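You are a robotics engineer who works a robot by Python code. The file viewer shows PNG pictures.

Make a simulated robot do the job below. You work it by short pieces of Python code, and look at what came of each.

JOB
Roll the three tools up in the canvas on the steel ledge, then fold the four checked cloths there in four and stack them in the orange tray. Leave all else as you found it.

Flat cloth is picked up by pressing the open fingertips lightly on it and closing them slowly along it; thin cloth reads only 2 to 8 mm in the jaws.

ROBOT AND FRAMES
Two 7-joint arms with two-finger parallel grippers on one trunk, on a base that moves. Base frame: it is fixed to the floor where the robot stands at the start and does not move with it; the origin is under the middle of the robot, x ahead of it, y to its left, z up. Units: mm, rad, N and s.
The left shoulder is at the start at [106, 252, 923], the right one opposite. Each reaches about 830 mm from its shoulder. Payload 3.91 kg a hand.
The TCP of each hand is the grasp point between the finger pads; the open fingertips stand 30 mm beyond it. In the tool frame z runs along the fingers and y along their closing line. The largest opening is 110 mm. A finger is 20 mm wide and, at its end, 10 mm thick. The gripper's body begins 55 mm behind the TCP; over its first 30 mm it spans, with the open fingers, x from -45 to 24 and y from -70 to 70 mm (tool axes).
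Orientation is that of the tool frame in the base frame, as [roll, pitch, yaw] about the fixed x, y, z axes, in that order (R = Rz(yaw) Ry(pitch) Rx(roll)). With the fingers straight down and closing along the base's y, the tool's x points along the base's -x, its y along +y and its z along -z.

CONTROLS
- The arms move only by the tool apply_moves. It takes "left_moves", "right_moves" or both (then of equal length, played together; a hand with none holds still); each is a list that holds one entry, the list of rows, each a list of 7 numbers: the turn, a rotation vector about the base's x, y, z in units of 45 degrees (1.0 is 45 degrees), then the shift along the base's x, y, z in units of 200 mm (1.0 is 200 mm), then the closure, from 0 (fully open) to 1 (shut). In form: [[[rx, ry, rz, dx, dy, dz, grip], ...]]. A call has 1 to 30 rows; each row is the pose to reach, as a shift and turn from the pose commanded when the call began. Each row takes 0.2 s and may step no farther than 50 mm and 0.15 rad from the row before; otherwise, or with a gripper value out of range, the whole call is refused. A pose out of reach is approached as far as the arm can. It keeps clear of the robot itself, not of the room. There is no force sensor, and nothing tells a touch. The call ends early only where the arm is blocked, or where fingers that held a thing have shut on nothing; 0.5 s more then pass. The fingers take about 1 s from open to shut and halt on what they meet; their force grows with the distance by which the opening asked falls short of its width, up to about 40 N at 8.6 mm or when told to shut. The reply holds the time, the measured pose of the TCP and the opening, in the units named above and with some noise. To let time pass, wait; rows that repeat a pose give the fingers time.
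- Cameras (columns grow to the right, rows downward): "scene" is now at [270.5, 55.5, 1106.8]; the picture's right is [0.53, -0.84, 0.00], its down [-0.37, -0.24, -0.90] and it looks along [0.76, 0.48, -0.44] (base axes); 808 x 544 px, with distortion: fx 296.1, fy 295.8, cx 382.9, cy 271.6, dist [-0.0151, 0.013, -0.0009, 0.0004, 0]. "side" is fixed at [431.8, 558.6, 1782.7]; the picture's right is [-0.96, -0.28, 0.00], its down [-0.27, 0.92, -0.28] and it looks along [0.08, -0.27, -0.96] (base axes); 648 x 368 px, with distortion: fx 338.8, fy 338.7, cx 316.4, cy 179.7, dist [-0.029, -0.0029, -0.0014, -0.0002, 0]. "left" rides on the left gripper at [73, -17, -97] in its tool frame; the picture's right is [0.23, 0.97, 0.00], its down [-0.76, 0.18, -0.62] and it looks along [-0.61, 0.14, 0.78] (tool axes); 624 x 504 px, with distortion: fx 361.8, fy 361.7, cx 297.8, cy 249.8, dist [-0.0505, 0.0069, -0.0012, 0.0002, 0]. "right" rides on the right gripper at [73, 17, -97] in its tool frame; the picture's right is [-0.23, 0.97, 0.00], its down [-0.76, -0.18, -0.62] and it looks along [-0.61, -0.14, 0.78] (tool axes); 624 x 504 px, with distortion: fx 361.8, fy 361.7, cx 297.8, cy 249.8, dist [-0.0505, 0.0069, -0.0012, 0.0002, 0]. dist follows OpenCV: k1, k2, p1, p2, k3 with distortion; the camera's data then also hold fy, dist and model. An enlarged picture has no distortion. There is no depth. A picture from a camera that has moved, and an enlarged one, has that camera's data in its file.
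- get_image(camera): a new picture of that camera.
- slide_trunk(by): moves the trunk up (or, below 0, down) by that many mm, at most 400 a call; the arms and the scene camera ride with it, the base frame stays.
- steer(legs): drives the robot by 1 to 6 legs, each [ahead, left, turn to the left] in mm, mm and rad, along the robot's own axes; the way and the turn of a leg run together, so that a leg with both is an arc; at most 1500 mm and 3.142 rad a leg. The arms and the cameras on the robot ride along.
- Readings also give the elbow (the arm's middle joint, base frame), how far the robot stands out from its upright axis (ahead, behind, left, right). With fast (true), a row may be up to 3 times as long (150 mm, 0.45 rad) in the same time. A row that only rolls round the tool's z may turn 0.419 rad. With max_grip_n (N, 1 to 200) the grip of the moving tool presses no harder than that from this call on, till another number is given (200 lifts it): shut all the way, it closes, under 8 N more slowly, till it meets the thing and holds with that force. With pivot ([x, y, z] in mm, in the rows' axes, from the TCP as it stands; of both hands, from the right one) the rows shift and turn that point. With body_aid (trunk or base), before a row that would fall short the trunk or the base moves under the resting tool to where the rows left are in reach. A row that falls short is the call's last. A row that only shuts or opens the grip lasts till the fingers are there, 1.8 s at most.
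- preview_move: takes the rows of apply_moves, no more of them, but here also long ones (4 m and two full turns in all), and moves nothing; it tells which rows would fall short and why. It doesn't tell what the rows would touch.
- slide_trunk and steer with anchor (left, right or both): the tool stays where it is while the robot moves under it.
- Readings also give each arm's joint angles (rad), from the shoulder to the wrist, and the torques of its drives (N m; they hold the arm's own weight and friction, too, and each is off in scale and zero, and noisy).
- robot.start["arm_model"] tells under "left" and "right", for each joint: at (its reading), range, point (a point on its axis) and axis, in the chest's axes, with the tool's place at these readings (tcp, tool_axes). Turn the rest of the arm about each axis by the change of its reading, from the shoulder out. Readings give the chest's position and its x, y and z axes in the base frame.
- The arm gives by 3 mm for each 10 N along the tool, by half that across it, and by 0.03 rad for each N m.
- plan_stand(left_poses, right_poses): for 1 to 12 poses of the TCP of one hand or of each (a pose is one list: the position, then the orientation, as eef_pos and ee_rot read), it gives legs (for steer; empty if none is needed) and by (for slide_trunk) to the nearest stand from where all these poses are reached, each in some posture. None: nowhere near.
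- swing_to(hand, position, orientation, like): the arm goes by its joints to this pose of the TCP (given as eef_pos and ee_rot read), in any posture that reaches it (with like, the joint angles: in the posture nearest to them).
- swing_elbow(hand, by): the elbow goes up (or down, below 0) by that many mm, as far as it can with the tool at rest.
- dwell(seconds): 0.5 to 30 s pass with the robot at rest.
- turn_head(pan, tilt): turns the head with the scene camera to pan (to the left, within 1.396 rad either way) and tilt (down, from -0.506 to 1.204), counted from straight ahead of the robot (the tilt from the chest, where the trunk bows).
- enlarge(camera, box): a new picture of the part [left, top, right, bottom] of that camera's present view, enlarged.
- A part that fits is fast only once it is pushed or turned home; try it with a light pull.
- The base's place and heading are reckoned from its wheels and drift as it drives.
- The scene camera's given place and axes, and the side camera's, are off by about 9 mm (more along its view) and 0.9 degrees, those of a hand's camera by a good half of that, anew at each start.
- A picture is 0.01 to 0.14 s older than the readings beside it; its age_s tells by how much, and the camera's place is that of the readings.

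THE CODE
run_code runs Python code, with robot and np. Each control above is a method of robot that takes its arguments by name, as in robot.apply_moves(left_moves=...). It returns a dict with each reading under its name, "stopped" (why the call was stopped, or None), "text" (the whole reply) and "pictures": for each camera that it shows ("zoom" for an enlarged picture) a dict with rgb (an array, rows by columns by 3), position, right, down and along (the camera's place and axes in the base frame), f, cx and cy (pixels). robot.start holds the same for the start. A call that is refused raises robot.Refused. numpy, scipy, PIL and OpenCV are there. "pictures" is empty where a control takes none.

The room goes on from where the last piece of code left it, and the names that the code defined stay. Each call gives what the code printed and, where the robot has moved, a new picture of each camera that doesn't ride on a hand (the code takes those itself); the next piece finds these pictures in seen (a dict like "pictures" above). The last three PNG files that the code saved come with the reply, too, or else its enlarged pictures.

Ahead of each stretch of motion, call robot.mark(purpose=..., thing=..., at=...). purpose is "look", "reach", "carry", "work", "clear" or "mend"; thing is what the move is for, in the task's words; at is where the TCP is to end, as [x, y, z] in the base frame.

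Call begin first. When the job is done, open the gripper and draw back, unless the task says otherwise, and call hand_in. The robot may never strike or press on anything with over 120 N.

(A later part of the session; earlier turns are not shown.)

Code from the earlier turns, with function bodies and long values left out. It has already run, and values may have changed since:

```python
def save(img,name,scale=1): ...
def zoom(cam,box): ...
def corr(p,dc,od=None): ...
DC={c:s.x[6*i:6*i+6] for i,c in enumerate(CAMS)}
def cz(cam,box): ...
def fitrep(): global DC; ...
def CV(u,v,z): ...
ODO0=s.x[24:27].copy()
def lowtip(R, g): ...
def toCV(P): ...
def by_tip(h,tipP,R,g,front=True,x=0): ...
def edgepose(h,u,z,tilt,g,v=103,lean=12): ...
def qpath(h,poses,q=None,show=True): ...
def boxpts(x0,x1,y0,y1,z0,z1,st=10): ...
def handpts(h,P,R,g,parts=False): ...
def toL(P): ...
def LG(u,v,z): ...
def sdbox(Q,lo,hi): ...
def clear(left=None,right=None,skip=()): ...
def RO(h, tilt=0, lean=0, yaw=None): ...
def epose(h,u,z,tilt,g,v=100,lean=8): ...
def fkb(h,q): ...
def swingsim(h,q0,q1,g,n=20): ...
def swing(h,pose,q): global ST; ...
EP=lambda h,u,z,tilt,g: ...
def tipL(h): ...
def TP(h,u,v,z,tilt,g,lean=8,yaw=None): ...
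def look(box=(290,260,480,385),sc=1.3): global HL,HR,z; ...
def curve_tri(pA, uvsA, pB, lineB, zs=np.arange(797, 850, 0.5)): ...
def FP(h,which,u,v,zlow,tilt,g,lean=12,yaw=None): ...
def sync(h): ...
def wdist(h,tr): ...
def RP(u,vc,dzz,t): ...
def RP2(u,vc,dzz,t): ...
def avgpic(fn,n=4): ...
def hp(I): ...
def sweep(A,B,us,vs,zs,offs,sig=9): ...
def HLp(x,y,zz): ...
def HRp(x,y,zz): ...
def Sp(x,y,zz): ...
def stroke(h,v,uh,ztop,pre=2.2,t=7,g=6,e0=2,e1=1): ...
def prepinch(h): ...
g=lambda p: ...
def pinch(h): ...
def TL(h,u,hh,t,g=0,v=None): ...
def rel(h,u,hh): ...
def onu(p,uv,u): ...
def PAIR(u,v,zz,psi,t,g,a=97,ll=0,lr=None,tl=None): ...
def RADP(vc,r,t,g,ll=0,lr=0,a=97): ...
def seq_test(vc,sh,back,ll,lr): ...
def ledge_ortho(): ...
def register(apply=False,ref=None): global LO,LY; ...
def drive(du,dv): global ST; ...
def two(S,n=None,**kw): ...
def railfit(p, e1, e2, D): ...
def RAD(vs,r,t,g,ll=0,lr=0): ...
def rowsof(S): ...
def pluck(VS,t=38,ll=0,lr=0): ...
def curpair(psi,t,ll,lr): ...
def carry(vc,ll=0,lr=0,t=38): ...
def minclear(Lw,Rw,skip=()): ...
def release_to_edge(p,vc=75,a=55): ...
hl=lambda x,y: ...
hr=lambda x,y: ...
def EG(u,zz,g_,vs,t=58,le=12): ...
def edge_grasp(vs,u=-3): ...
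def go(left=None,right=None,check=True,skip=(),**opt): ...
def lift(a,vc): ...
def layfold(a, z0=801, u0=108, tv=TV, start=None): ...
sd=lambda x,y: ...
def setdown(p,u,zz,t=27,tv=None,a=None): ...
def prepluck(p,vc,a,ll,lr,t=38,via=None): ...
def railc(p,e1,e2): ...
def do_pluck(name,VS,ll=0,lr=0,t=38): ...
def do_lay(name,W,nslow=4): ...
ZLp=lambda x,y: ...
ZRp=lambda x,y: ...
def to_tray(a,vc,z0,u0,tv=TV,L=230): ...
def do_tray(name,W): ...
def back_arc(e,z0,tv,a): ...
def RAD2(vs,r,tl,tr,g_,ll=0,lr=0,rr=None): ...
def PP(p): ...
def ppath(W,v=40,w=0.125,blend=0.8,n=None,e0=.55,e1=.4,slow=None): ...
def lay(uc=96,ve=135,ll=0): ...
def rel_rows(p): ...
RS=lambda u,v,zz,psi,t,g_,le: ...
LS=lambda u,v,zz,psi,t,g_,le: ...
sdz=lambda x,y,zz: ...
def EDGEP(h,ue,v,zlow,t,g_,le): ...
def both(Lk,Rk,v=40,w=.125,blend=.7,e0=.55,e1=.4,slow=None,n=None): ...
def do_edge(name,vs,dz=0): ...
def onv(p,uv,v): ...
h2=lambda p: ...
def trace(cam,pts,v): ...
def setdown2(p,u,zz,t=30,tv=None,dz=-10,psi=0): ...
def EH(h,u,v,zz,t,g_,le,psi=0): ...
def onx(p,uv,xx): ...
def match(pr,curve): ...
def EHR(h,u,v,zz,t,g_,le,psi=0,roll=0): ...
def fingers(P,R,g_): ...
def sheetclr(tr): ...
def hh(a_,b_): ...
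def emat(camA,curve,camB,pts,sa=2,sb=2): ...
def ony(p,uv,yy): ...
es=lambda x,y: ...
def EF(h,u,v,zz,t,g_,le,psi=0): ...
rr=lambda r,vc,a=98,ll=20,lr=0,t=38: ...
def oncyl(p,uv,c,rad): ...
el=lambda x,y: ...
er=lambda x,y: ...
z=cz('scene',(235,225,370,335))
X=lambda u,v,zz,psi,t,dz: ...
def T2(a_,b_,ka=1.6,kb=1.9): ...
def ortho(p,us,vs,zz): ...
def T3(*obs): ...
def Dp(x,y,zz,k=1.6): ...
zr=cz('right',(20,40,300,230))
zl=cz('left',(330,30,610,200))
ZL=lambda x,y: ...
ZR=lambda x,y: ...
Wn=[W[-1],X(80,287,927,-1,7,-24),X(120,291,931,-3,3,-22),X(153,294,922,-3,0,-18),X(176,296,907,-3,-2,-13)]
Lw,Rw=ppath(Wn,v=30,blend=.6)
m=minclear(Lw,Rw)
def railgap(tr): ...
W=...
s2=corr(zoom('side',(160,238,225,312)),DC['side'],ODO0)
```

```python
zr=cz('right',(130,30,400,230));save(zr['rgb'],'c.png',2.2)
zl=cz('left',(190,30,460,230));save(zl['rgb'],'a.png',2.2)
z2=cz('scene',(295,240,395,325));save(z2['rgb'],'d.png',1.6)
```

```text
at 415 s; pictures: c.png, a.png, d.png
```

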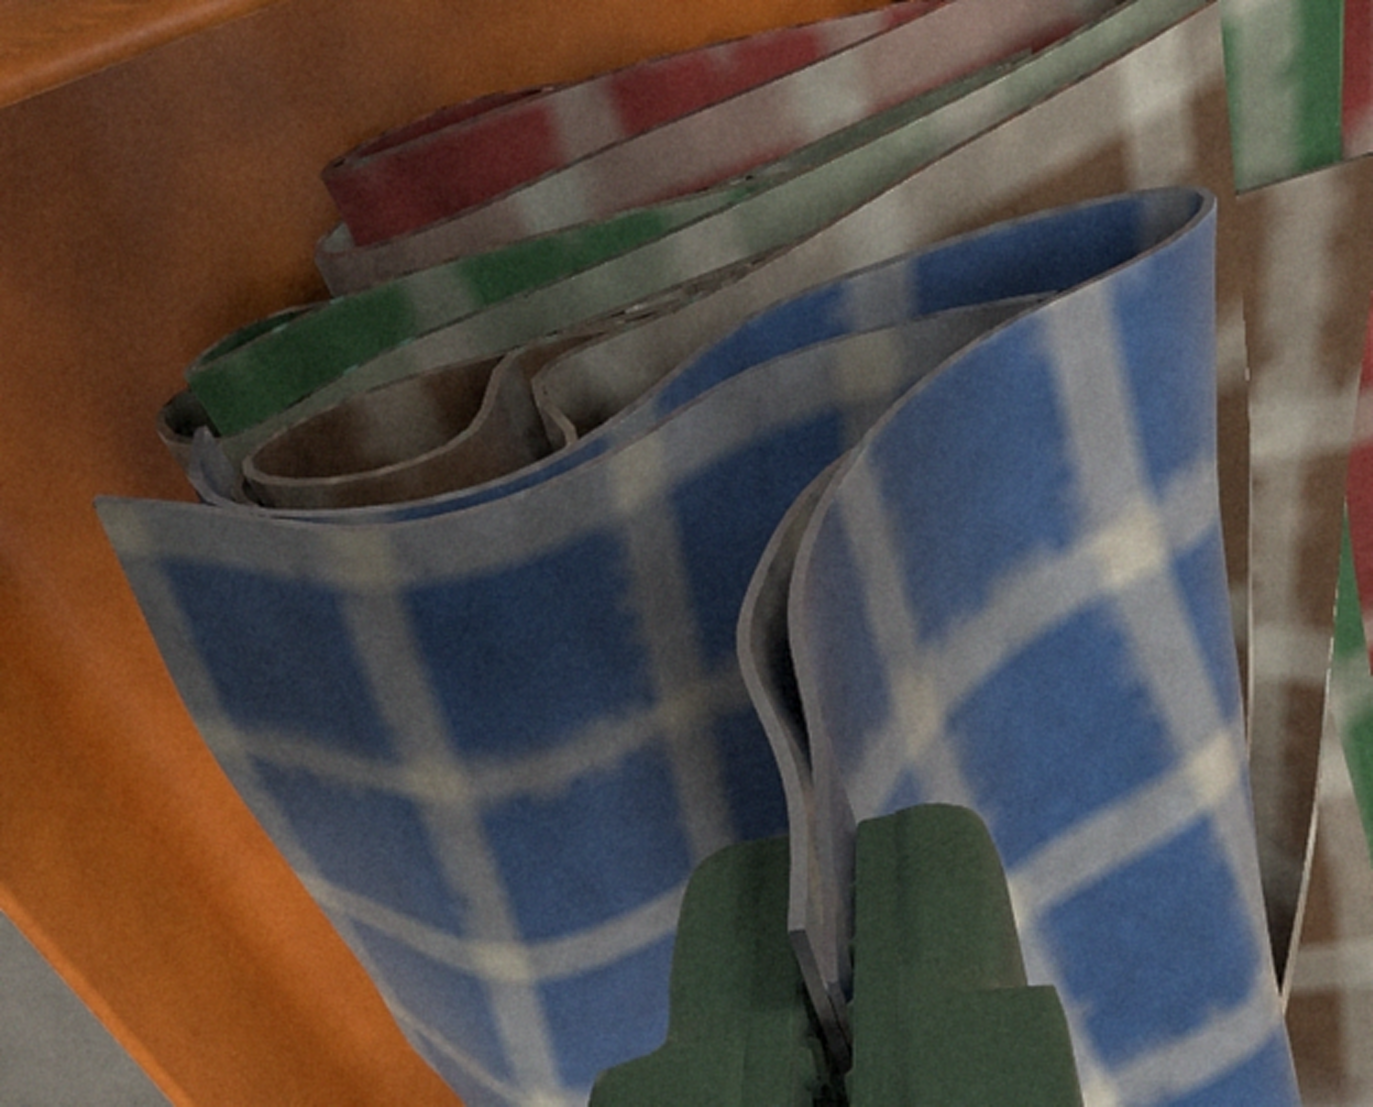

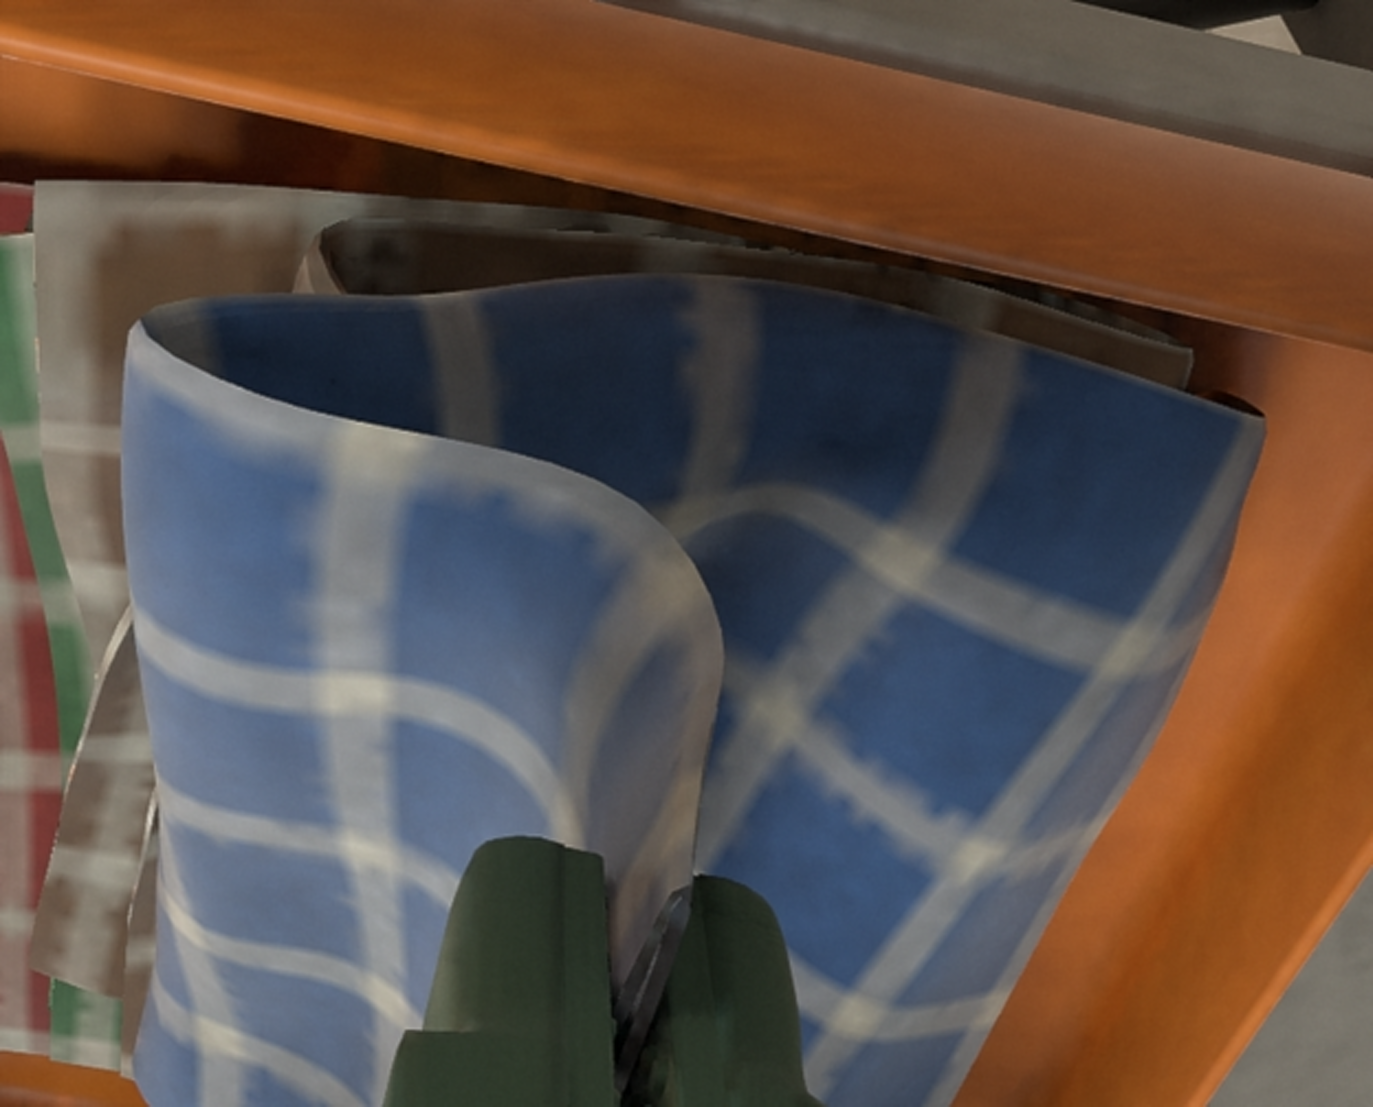

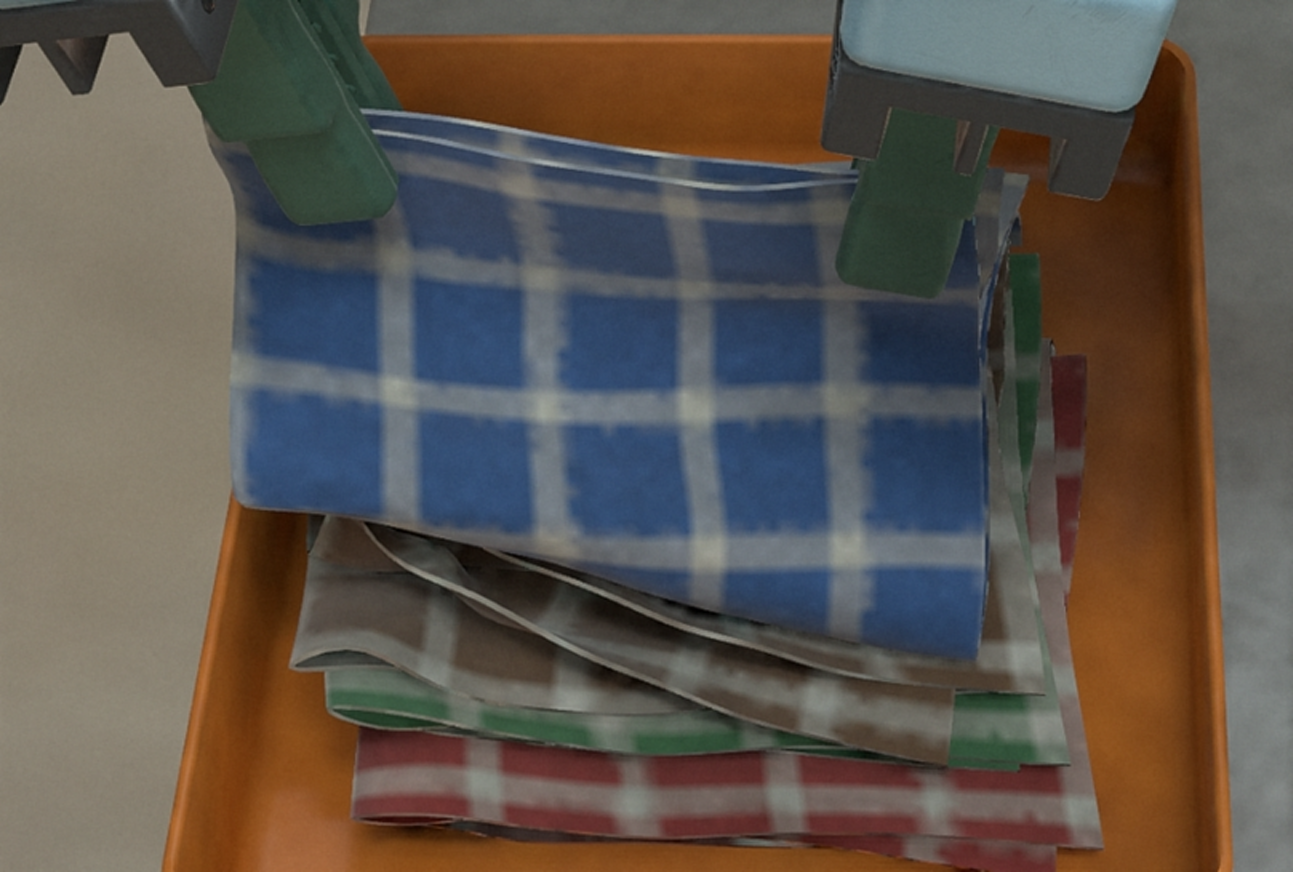

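```python
Z2=lambda x,y:(z2,(x/1.6,y/1.6))
print('top-half crossings')
for n,b_,o_ in [('A6',(398,392),ZL(355,692)),('B6',(545,405),ZL(368,858)),('L6',(240,372),ZL(368,455)),('Lapex',(243,500),ZL(135,345)),('D5',(848,552),ZR(1133,545)),('C5',(708,553),ZR(1215,770)),('D6',(845,402),ZR(915,710)),('Rapex',(976,658),ZR(1215,205)),('brown BL',(291,667),ZL(35,182)),('Rfar',(1027,175),ZR(97,497))]:
    print(n,*T3(Z2(*b_),o_))
print('left edge of lower half (v=368)')
for p_ in [(1265,420),(1000,335),(725,277),(450,296),(200,300),(140,322)]: print(p_,onv(zl,(p_[0]/2.2,p_[1]/2.2),368).round(0),onv(zl,(p_[0]/2.2,p_[1]/2.2),372).round(0))
print('brown left')
for p_ in [(1192,350),(965,285),(680,245),(330,225),(300,290)]: print(p_,onv(zl,(p_[0]/2.2,p_[1]/2.2),372).round(0),onv(zl,(p_[0]/2.2,p_[1]/2.2),364).round(0))
print('right edge (v=224)')
for p_ in [(97,497),(360,522),(625,438),(865,333),(1170,190),(245,470),(160,420)]: print(p_,onv(zr,(p_[0]/2.2,p_[1]/2.2),224).round(0),onv(zr,(p_[0]/2.2,p_[1]/2.2),229).round(0))
s3=corr(zoom('side',(160,255,215,320)),DC['side'],ODO0);save(s3['rgb'],'d.png',2.2)
```

```text
top-half crossings
A6 [156. 341. 877.] [0.7 0.7]
B6 [158. 314. 868.] [0.5 0.5]
L6 [155. 369. 885.] [0.6 0.6]
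Lapex [134. 368. 873.] [0.3 0.3]
D5 [141. 254. 842.] [0. 0.]
C5 [137. 282. 848.] [0. 0.]
D6 [167. 255. 858.] [0. 0.]
Rapex [126. 229. 827.] [0.6 0.6]
brown BL [117. 363. 839.] [0.5 0.5]
Rfar [240. 218. 840.] [0.9 0.9]
left edge of lower half (v=368)
(1265, 420) [239. 368. 840.] [235. 372. 849.]
(1000, 335) [212. 368. 835.] [209. 372. 844.]
(725, 277) [183. 368. 836.] [182. 372. 845.]
(450, 296) [158. 368. 852.] [158. 372. 861.]
(200, 300) [137. 368. 863.] [138. 372. 871.]
(140, 322) [133. 368. 869.] [134. 372. 876.]
brown left
(1192, 350) [230. 372. 838.] [237. 364. 818.]
(965, 285) [207. 372. 835.] [211. 364. 815.]
(680, 245) [178. 372. 840.] [179. 364. 821.]
(330, 225) [146. 372. 852.] [144. 364. 834.]
(300, 290) [146. 372. 865.] [144. 364. 849.]
right edge (v=224)
(97, 497) [247. 224. 824.] [252. 229. 812.]
(360, 522) [213. 224. 848.] [217. 229. 838.]
(625, 438) [186. 224. 848.] [188. 229. 838.]
(865, 333) [162. 224. 843.] [162. 229. 833.]
(1170, 190) [131. 224. 835.] [130. 229. 824.]
(245, 470) [228. 224. 829.] [233. 229. 818.]
(160, 420) [242. 224. 810.] [247. 229. 798.]
at 415 s; pictures: d.png
```

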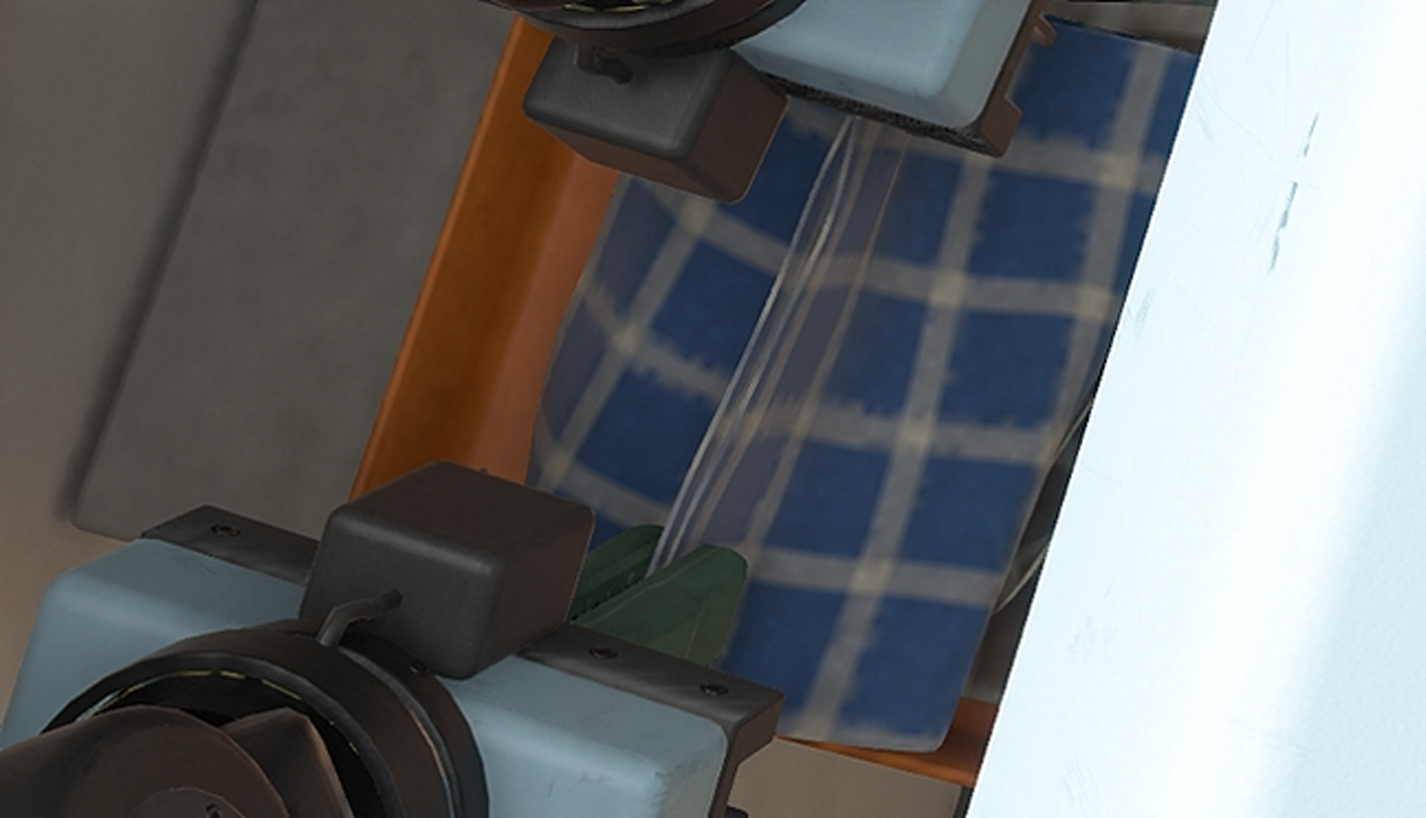

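```python
Wn=[W[-1],X(164,292,945,-3,7,-12),X(162,288,1000,-3,16,-9),X(186,286,1048,-3,22,-6),X(186,286,1066,-3,23,-5),X(168,286,1057,-3,22,-5)]
Lw,Rw=ppath(Wn,v=32,blend=.5,slow=[1,1,1,1.4,1.6]);print(len(Lw),wdist('left',Lw),wdist('right',Rw));m=minclear(Lw,Rw)
print(railgap(Lw),railgap(Rw))
robot.mark(purpose='mend',thing='blue checked cloth, its edge drawn up onto the stack',at=[float(x) for x in Rw[-1][0]])
if m>8 and min(railgap(Lw)+railgap(Rw))>15: r=go(Lw,Rw,check=False);W=Wn
look((280,190,430,350))
s2=corr(zoom('side',(160,238,225,312)),DC['side'],ODO0);save(s2['rgb'],'d.png',1.6)
```

```text
8 [462. 431. 411. 401. 405. 405. 397. 391.] [504. 474. 455. 445. 448. 448. 441. 435.]
clearance: {'hh': (42.7, 6)}
[29, 54, 75, 90, 96, 107, 115, 119] [43, 65, 84, 98, 104, 113, 122, 126]
PREVIEW every row is in reach
t=416.7 left pos [ 691.2  687.  1087. ] err [-0.63 -0.08  0.29] rot err [-0.  -0.4 -0.1] gap 2.6 q [ 2.28  0.73 -1.74  2.03  1.51 -1.19 -0.31] elbow [487.1, 1004.0, 1270.2] F [ 4.  -0.5 24.7]
t=416.7 right pos [ 693.4  573.2 1081.8] err [0.01 0.59 0.09] rot err [-0.   0.2  0.1] gap 2.6 q [ 1.83  0.28 -1.24  1.84  1.17 -1.66 -0.12] elbow [600.0, 240.1, 1159.0] F [ 6.2  2.4 31.5]
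at 417 s; pictures: scene, side, a.png, b.png, d.png
```

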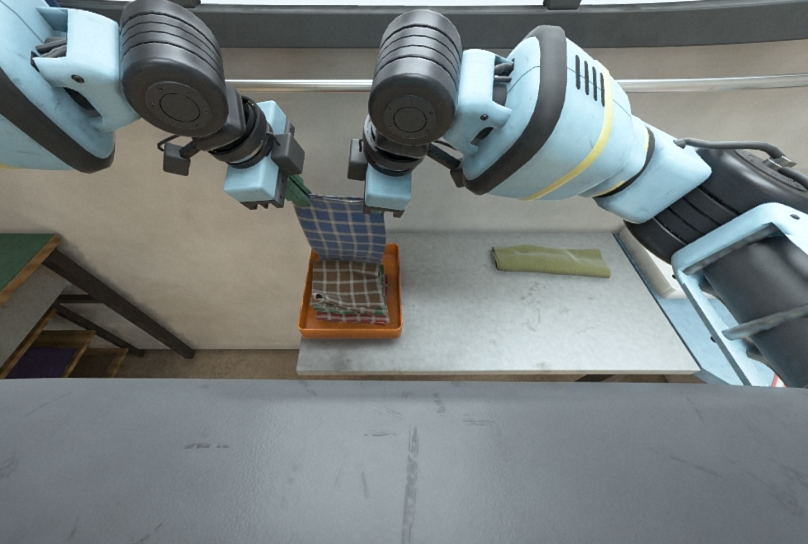

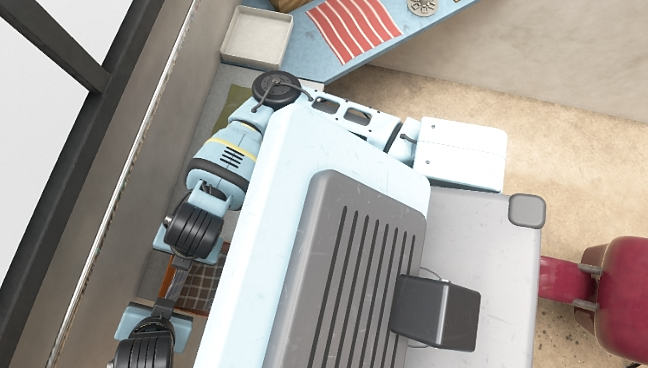

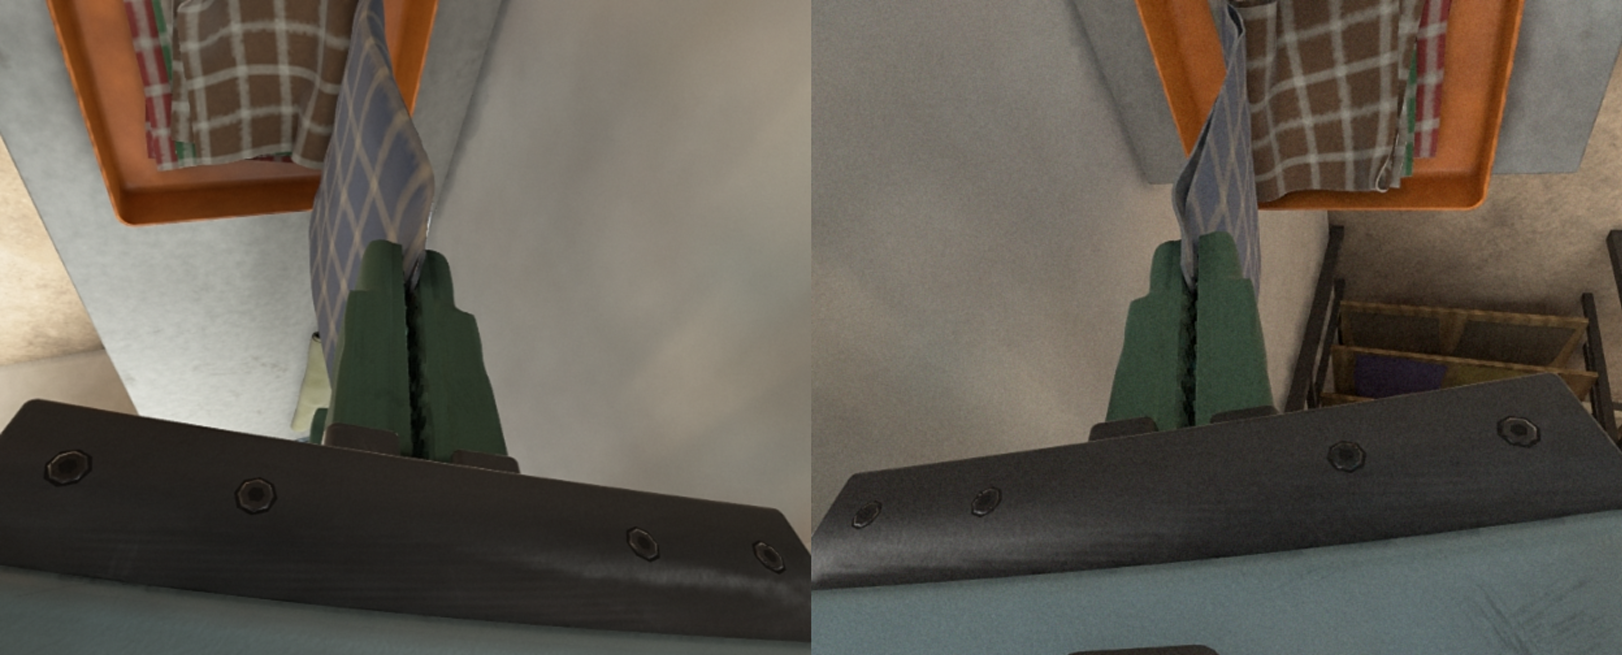

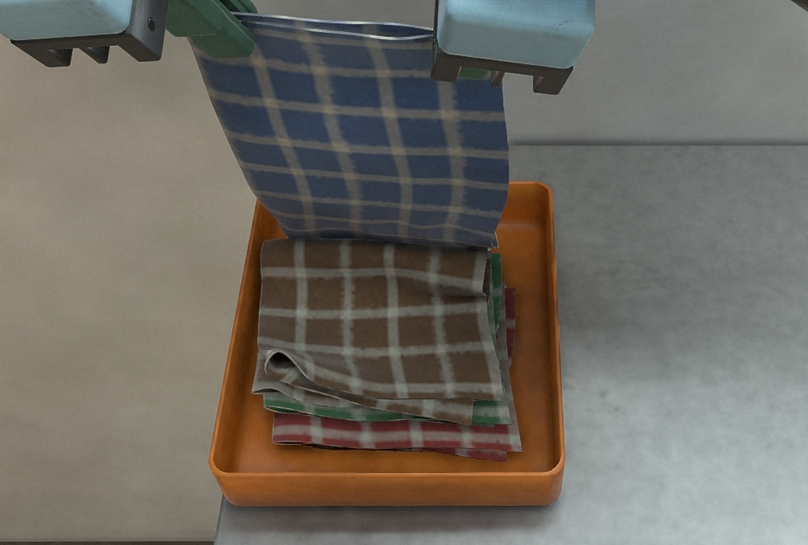

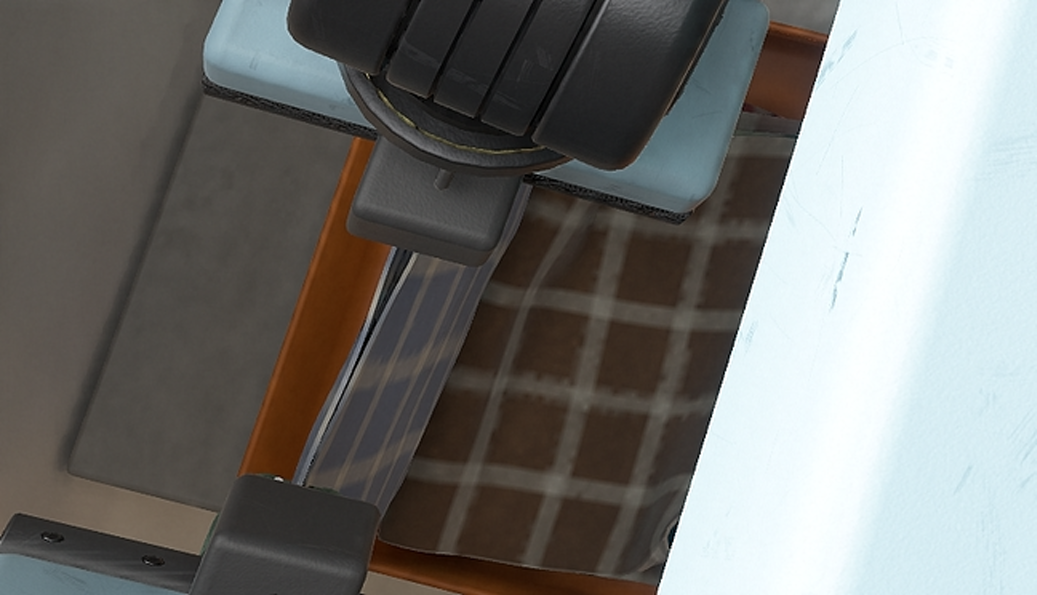

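```python
z2=cz('scene',(300,240,395,305));save(z2['rgb'],'d.png',1.6)
zr=cz('right',(290,0,390,80));save(zr['rgb'],'c.png',1.5)
```

```text
at 417 s; pictures: d.png, c.png
```

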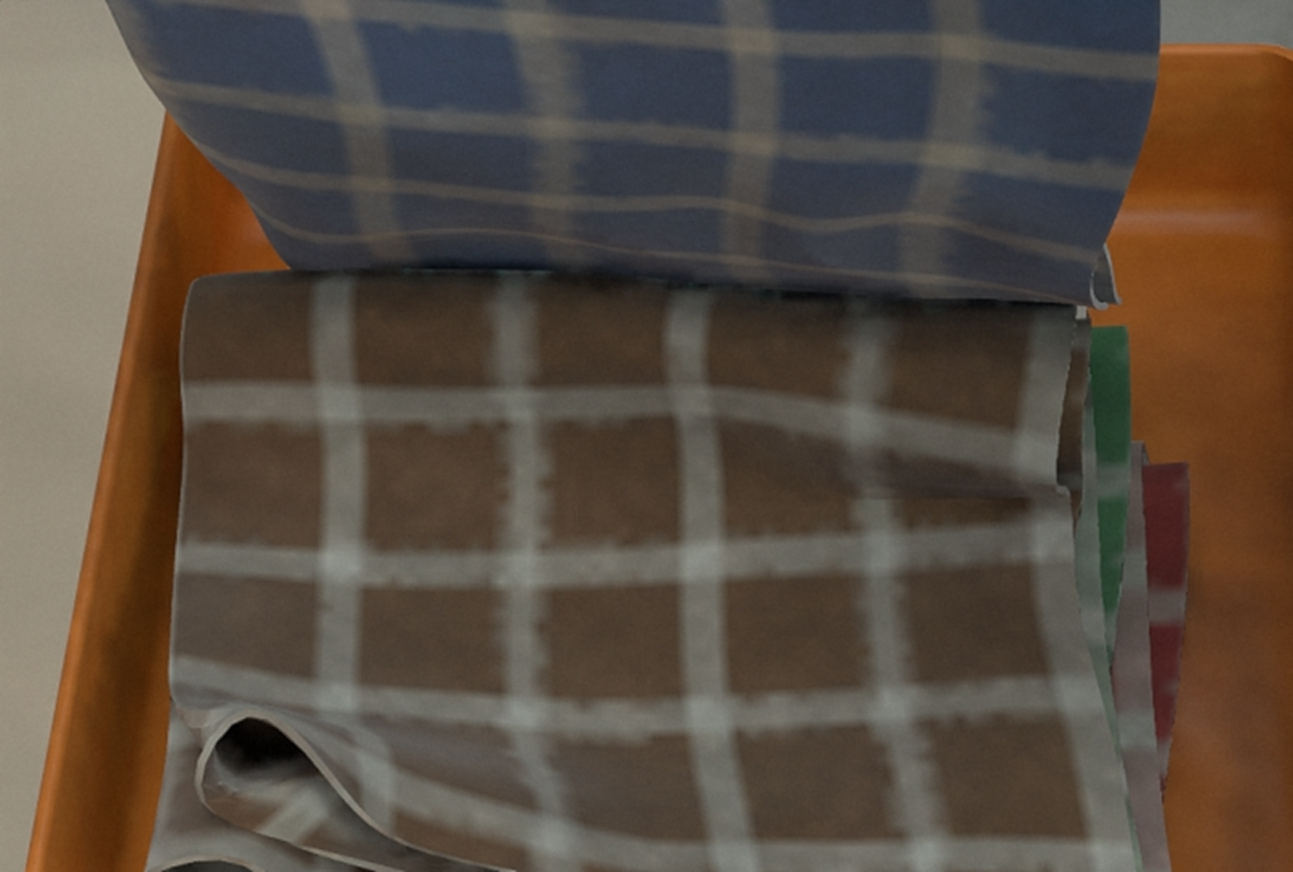

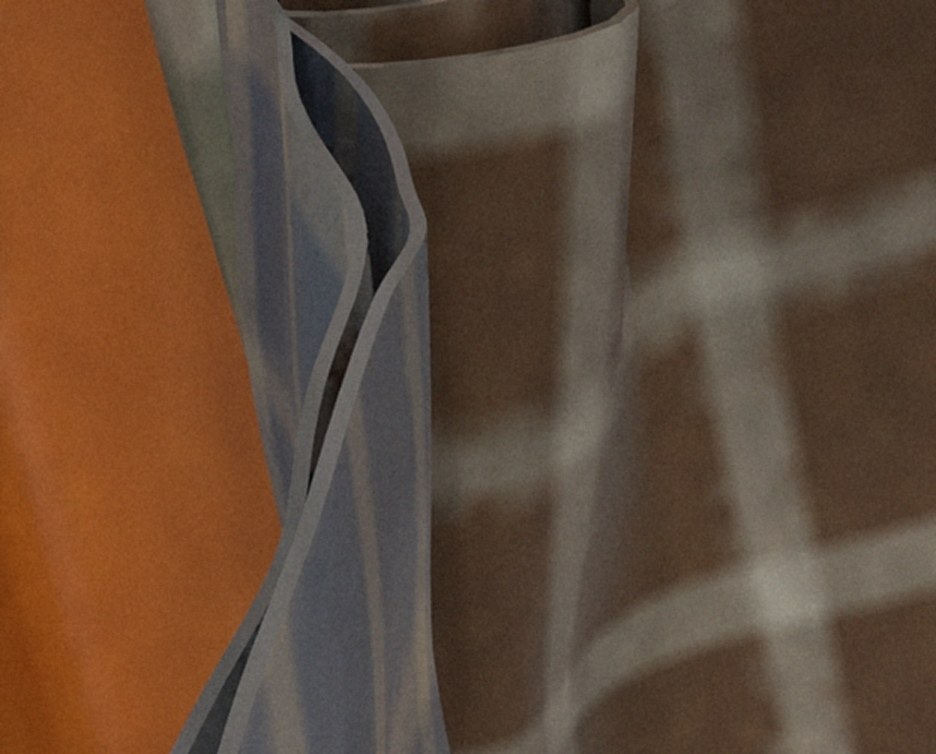

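```python
Wn=[W[-1],X(192,286,1074,-3,22,-6),X(178,287,1074,-3,21,-6),X(168,287,1060,-3,20,-6),X(148,287,1041,-3,19,-6),X(106,287,1000,-3,17,-6)]
Lw,Rw=ppath(Wn,v=26,blend=.35,slow=[1.4,2,1.6,1.2,1]);print(len(Lw),wdist('left',Lw),wdist('right',Rw));m=minclear(Lw,Rw)
print([toL(P_+30*R_[:,2])[0][[0,2]].round(0).tolist() for P_,R_,g_ in Rw])
robot.mark(purpose='work',thing='blue checked cloth, laid on the stack from the far side',at=[float(x) for x in Rw[-1][0]])
if m>8 and min(railgap(Lw)+railgap(Rw))>15: r=go(Lw,Rw,check=False);W=Wn
look((280,190,430,350))
s2=corr(zoom('side',(160,238,225,312)),DC['side'],ODO0);save(s2['rgb'],'d.png',1.6)
```

```text
9 [399. 414. 410. 402. 391. 376. 361. 348. 342.] [443. 455. 453. 445. 435. 423. 409. 398. 393.]
clearance: {'hh': (42.8, 0)}
[[173.0, 1060.0], [186.0, 1069.0], [179.0, 1071.0], [169.0, 1062.0], [157.0, 1049.0], [142.0, 1034.0], [124.0, 1017.0], [110.0, 1004.0], [103.0, 997.0]]
PREVIEW every row is in reach
t=419.6 left pos [ 632.6  683.8 1031. ] err [ 0.29 -0.22 -0.06] rot err [-0.2 -0.3  0. ] gap 2.6 q [ 2.21  0.77 -1.8   2.21  1.43 -1.16 -0.15] elbow [484.1, 1015.2, 1249.9] F [ 3.8  0.8 25.3]
t=419.6 right pos [ 633.8  569.9 1025.2] err [-0.07  0.34  0.14] rot err [ 0.1 -0.  -0.1] gap 2.6 q [ 1.72  0.31 -1.3   2.02  1.15 -1.66  0.04] elbow [593.0, 232.0, 1123.0] F [ 4.8 -1.2 32.9]
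at 420 s; pictures: scene, side, a.png, b.png, d.png
```

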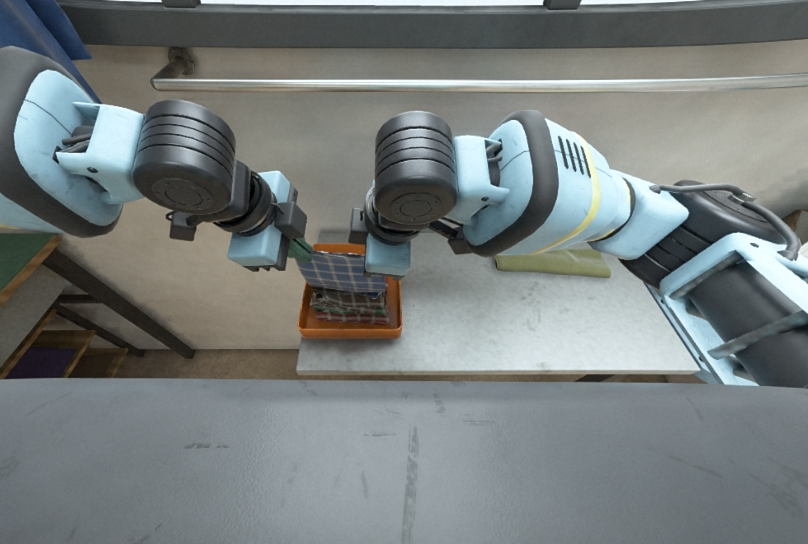

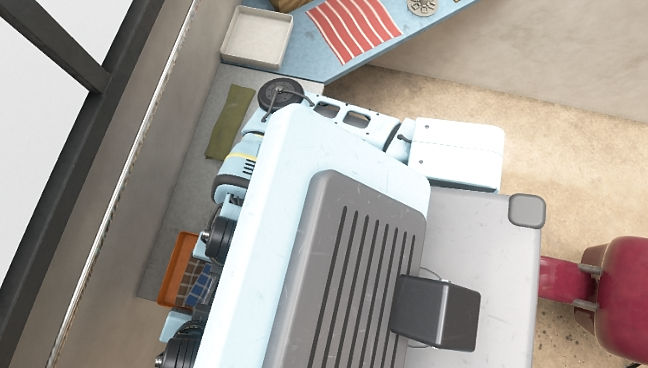

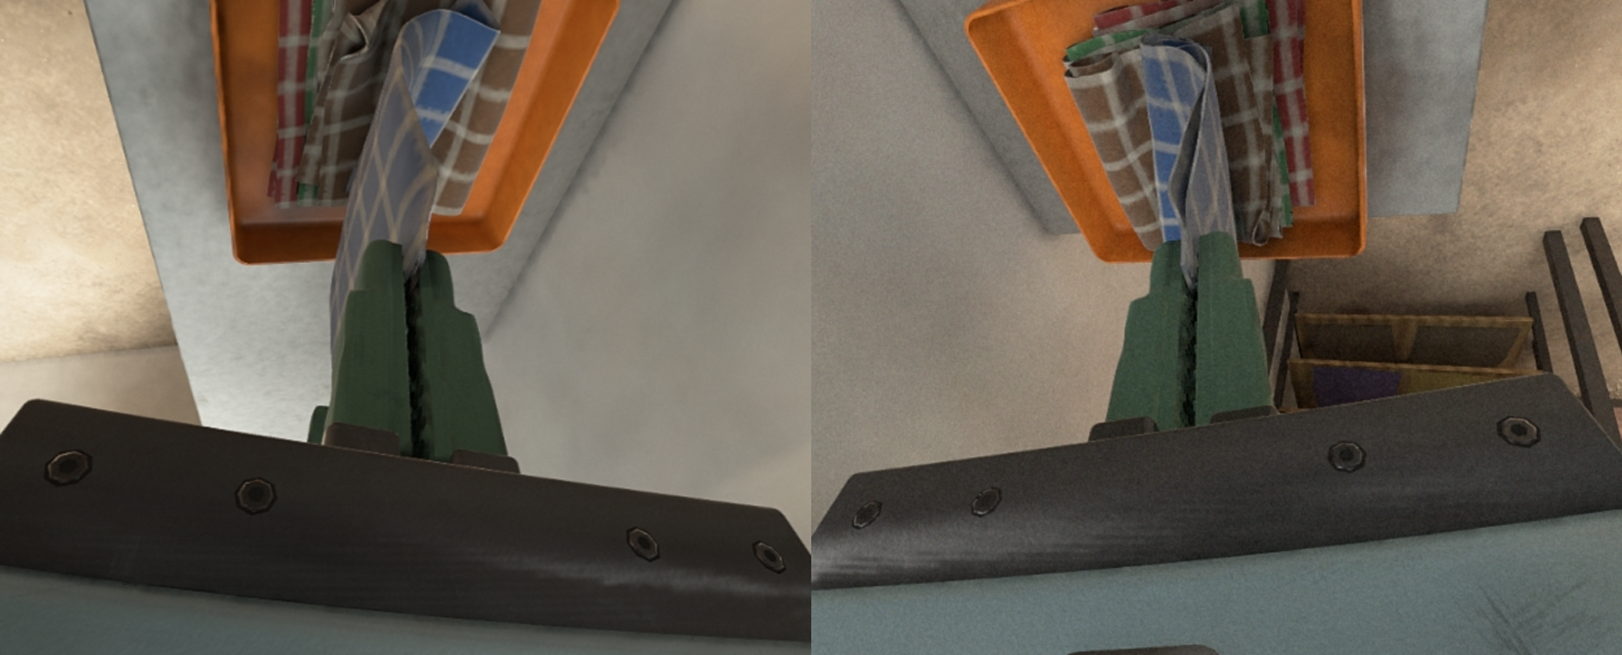

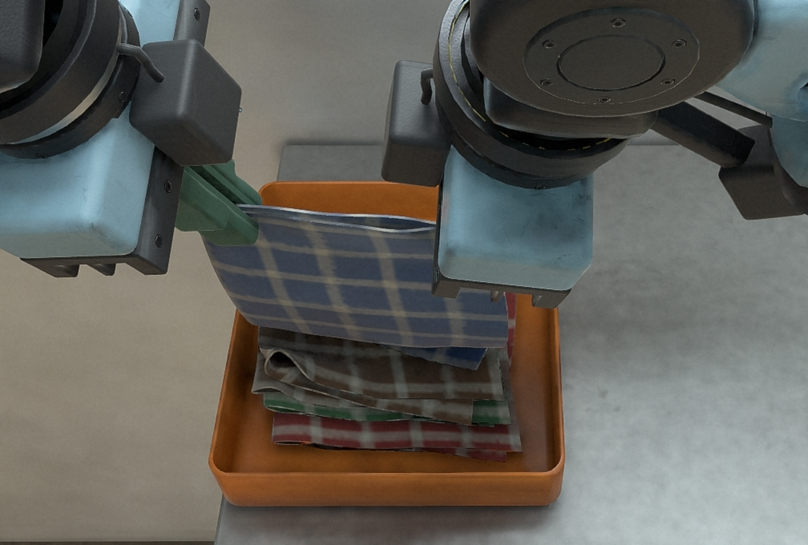

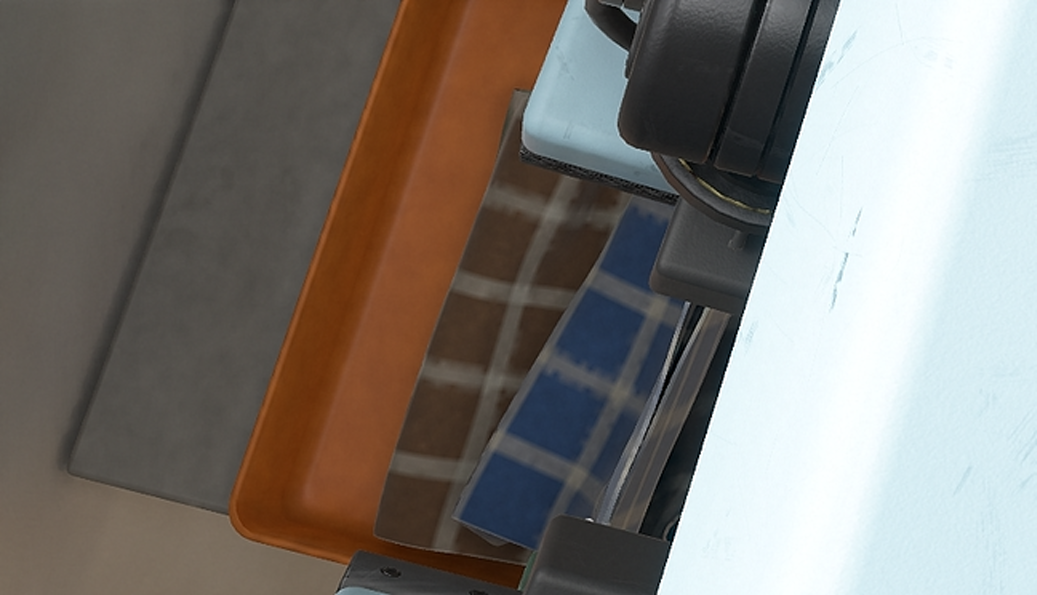

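```python
z2=cz('scene',(300,255,395,320));save(z2['rgb'],'d.png',1.6)
zr=cz('right',(180,0,380,150));save(zr['rgb'],'c.png',2)
zl=cz('left',(230,0,430,150));save(zl['rgb'],'a.png',2)
for p_,zz in [((455,518),850),((545,355),842),((600,265),840),((635,197),838)]: print(p_,Dp(*p_,zz))
```

```text
(455, 518) [207. 364. 850.]
(545, 355) [198. 309. 842.]
(600, 265) [189. 278. 840.]
(635, 197) [185. 254. 838.]
at 420 s; pictures: d.png, c.png, a.png
```

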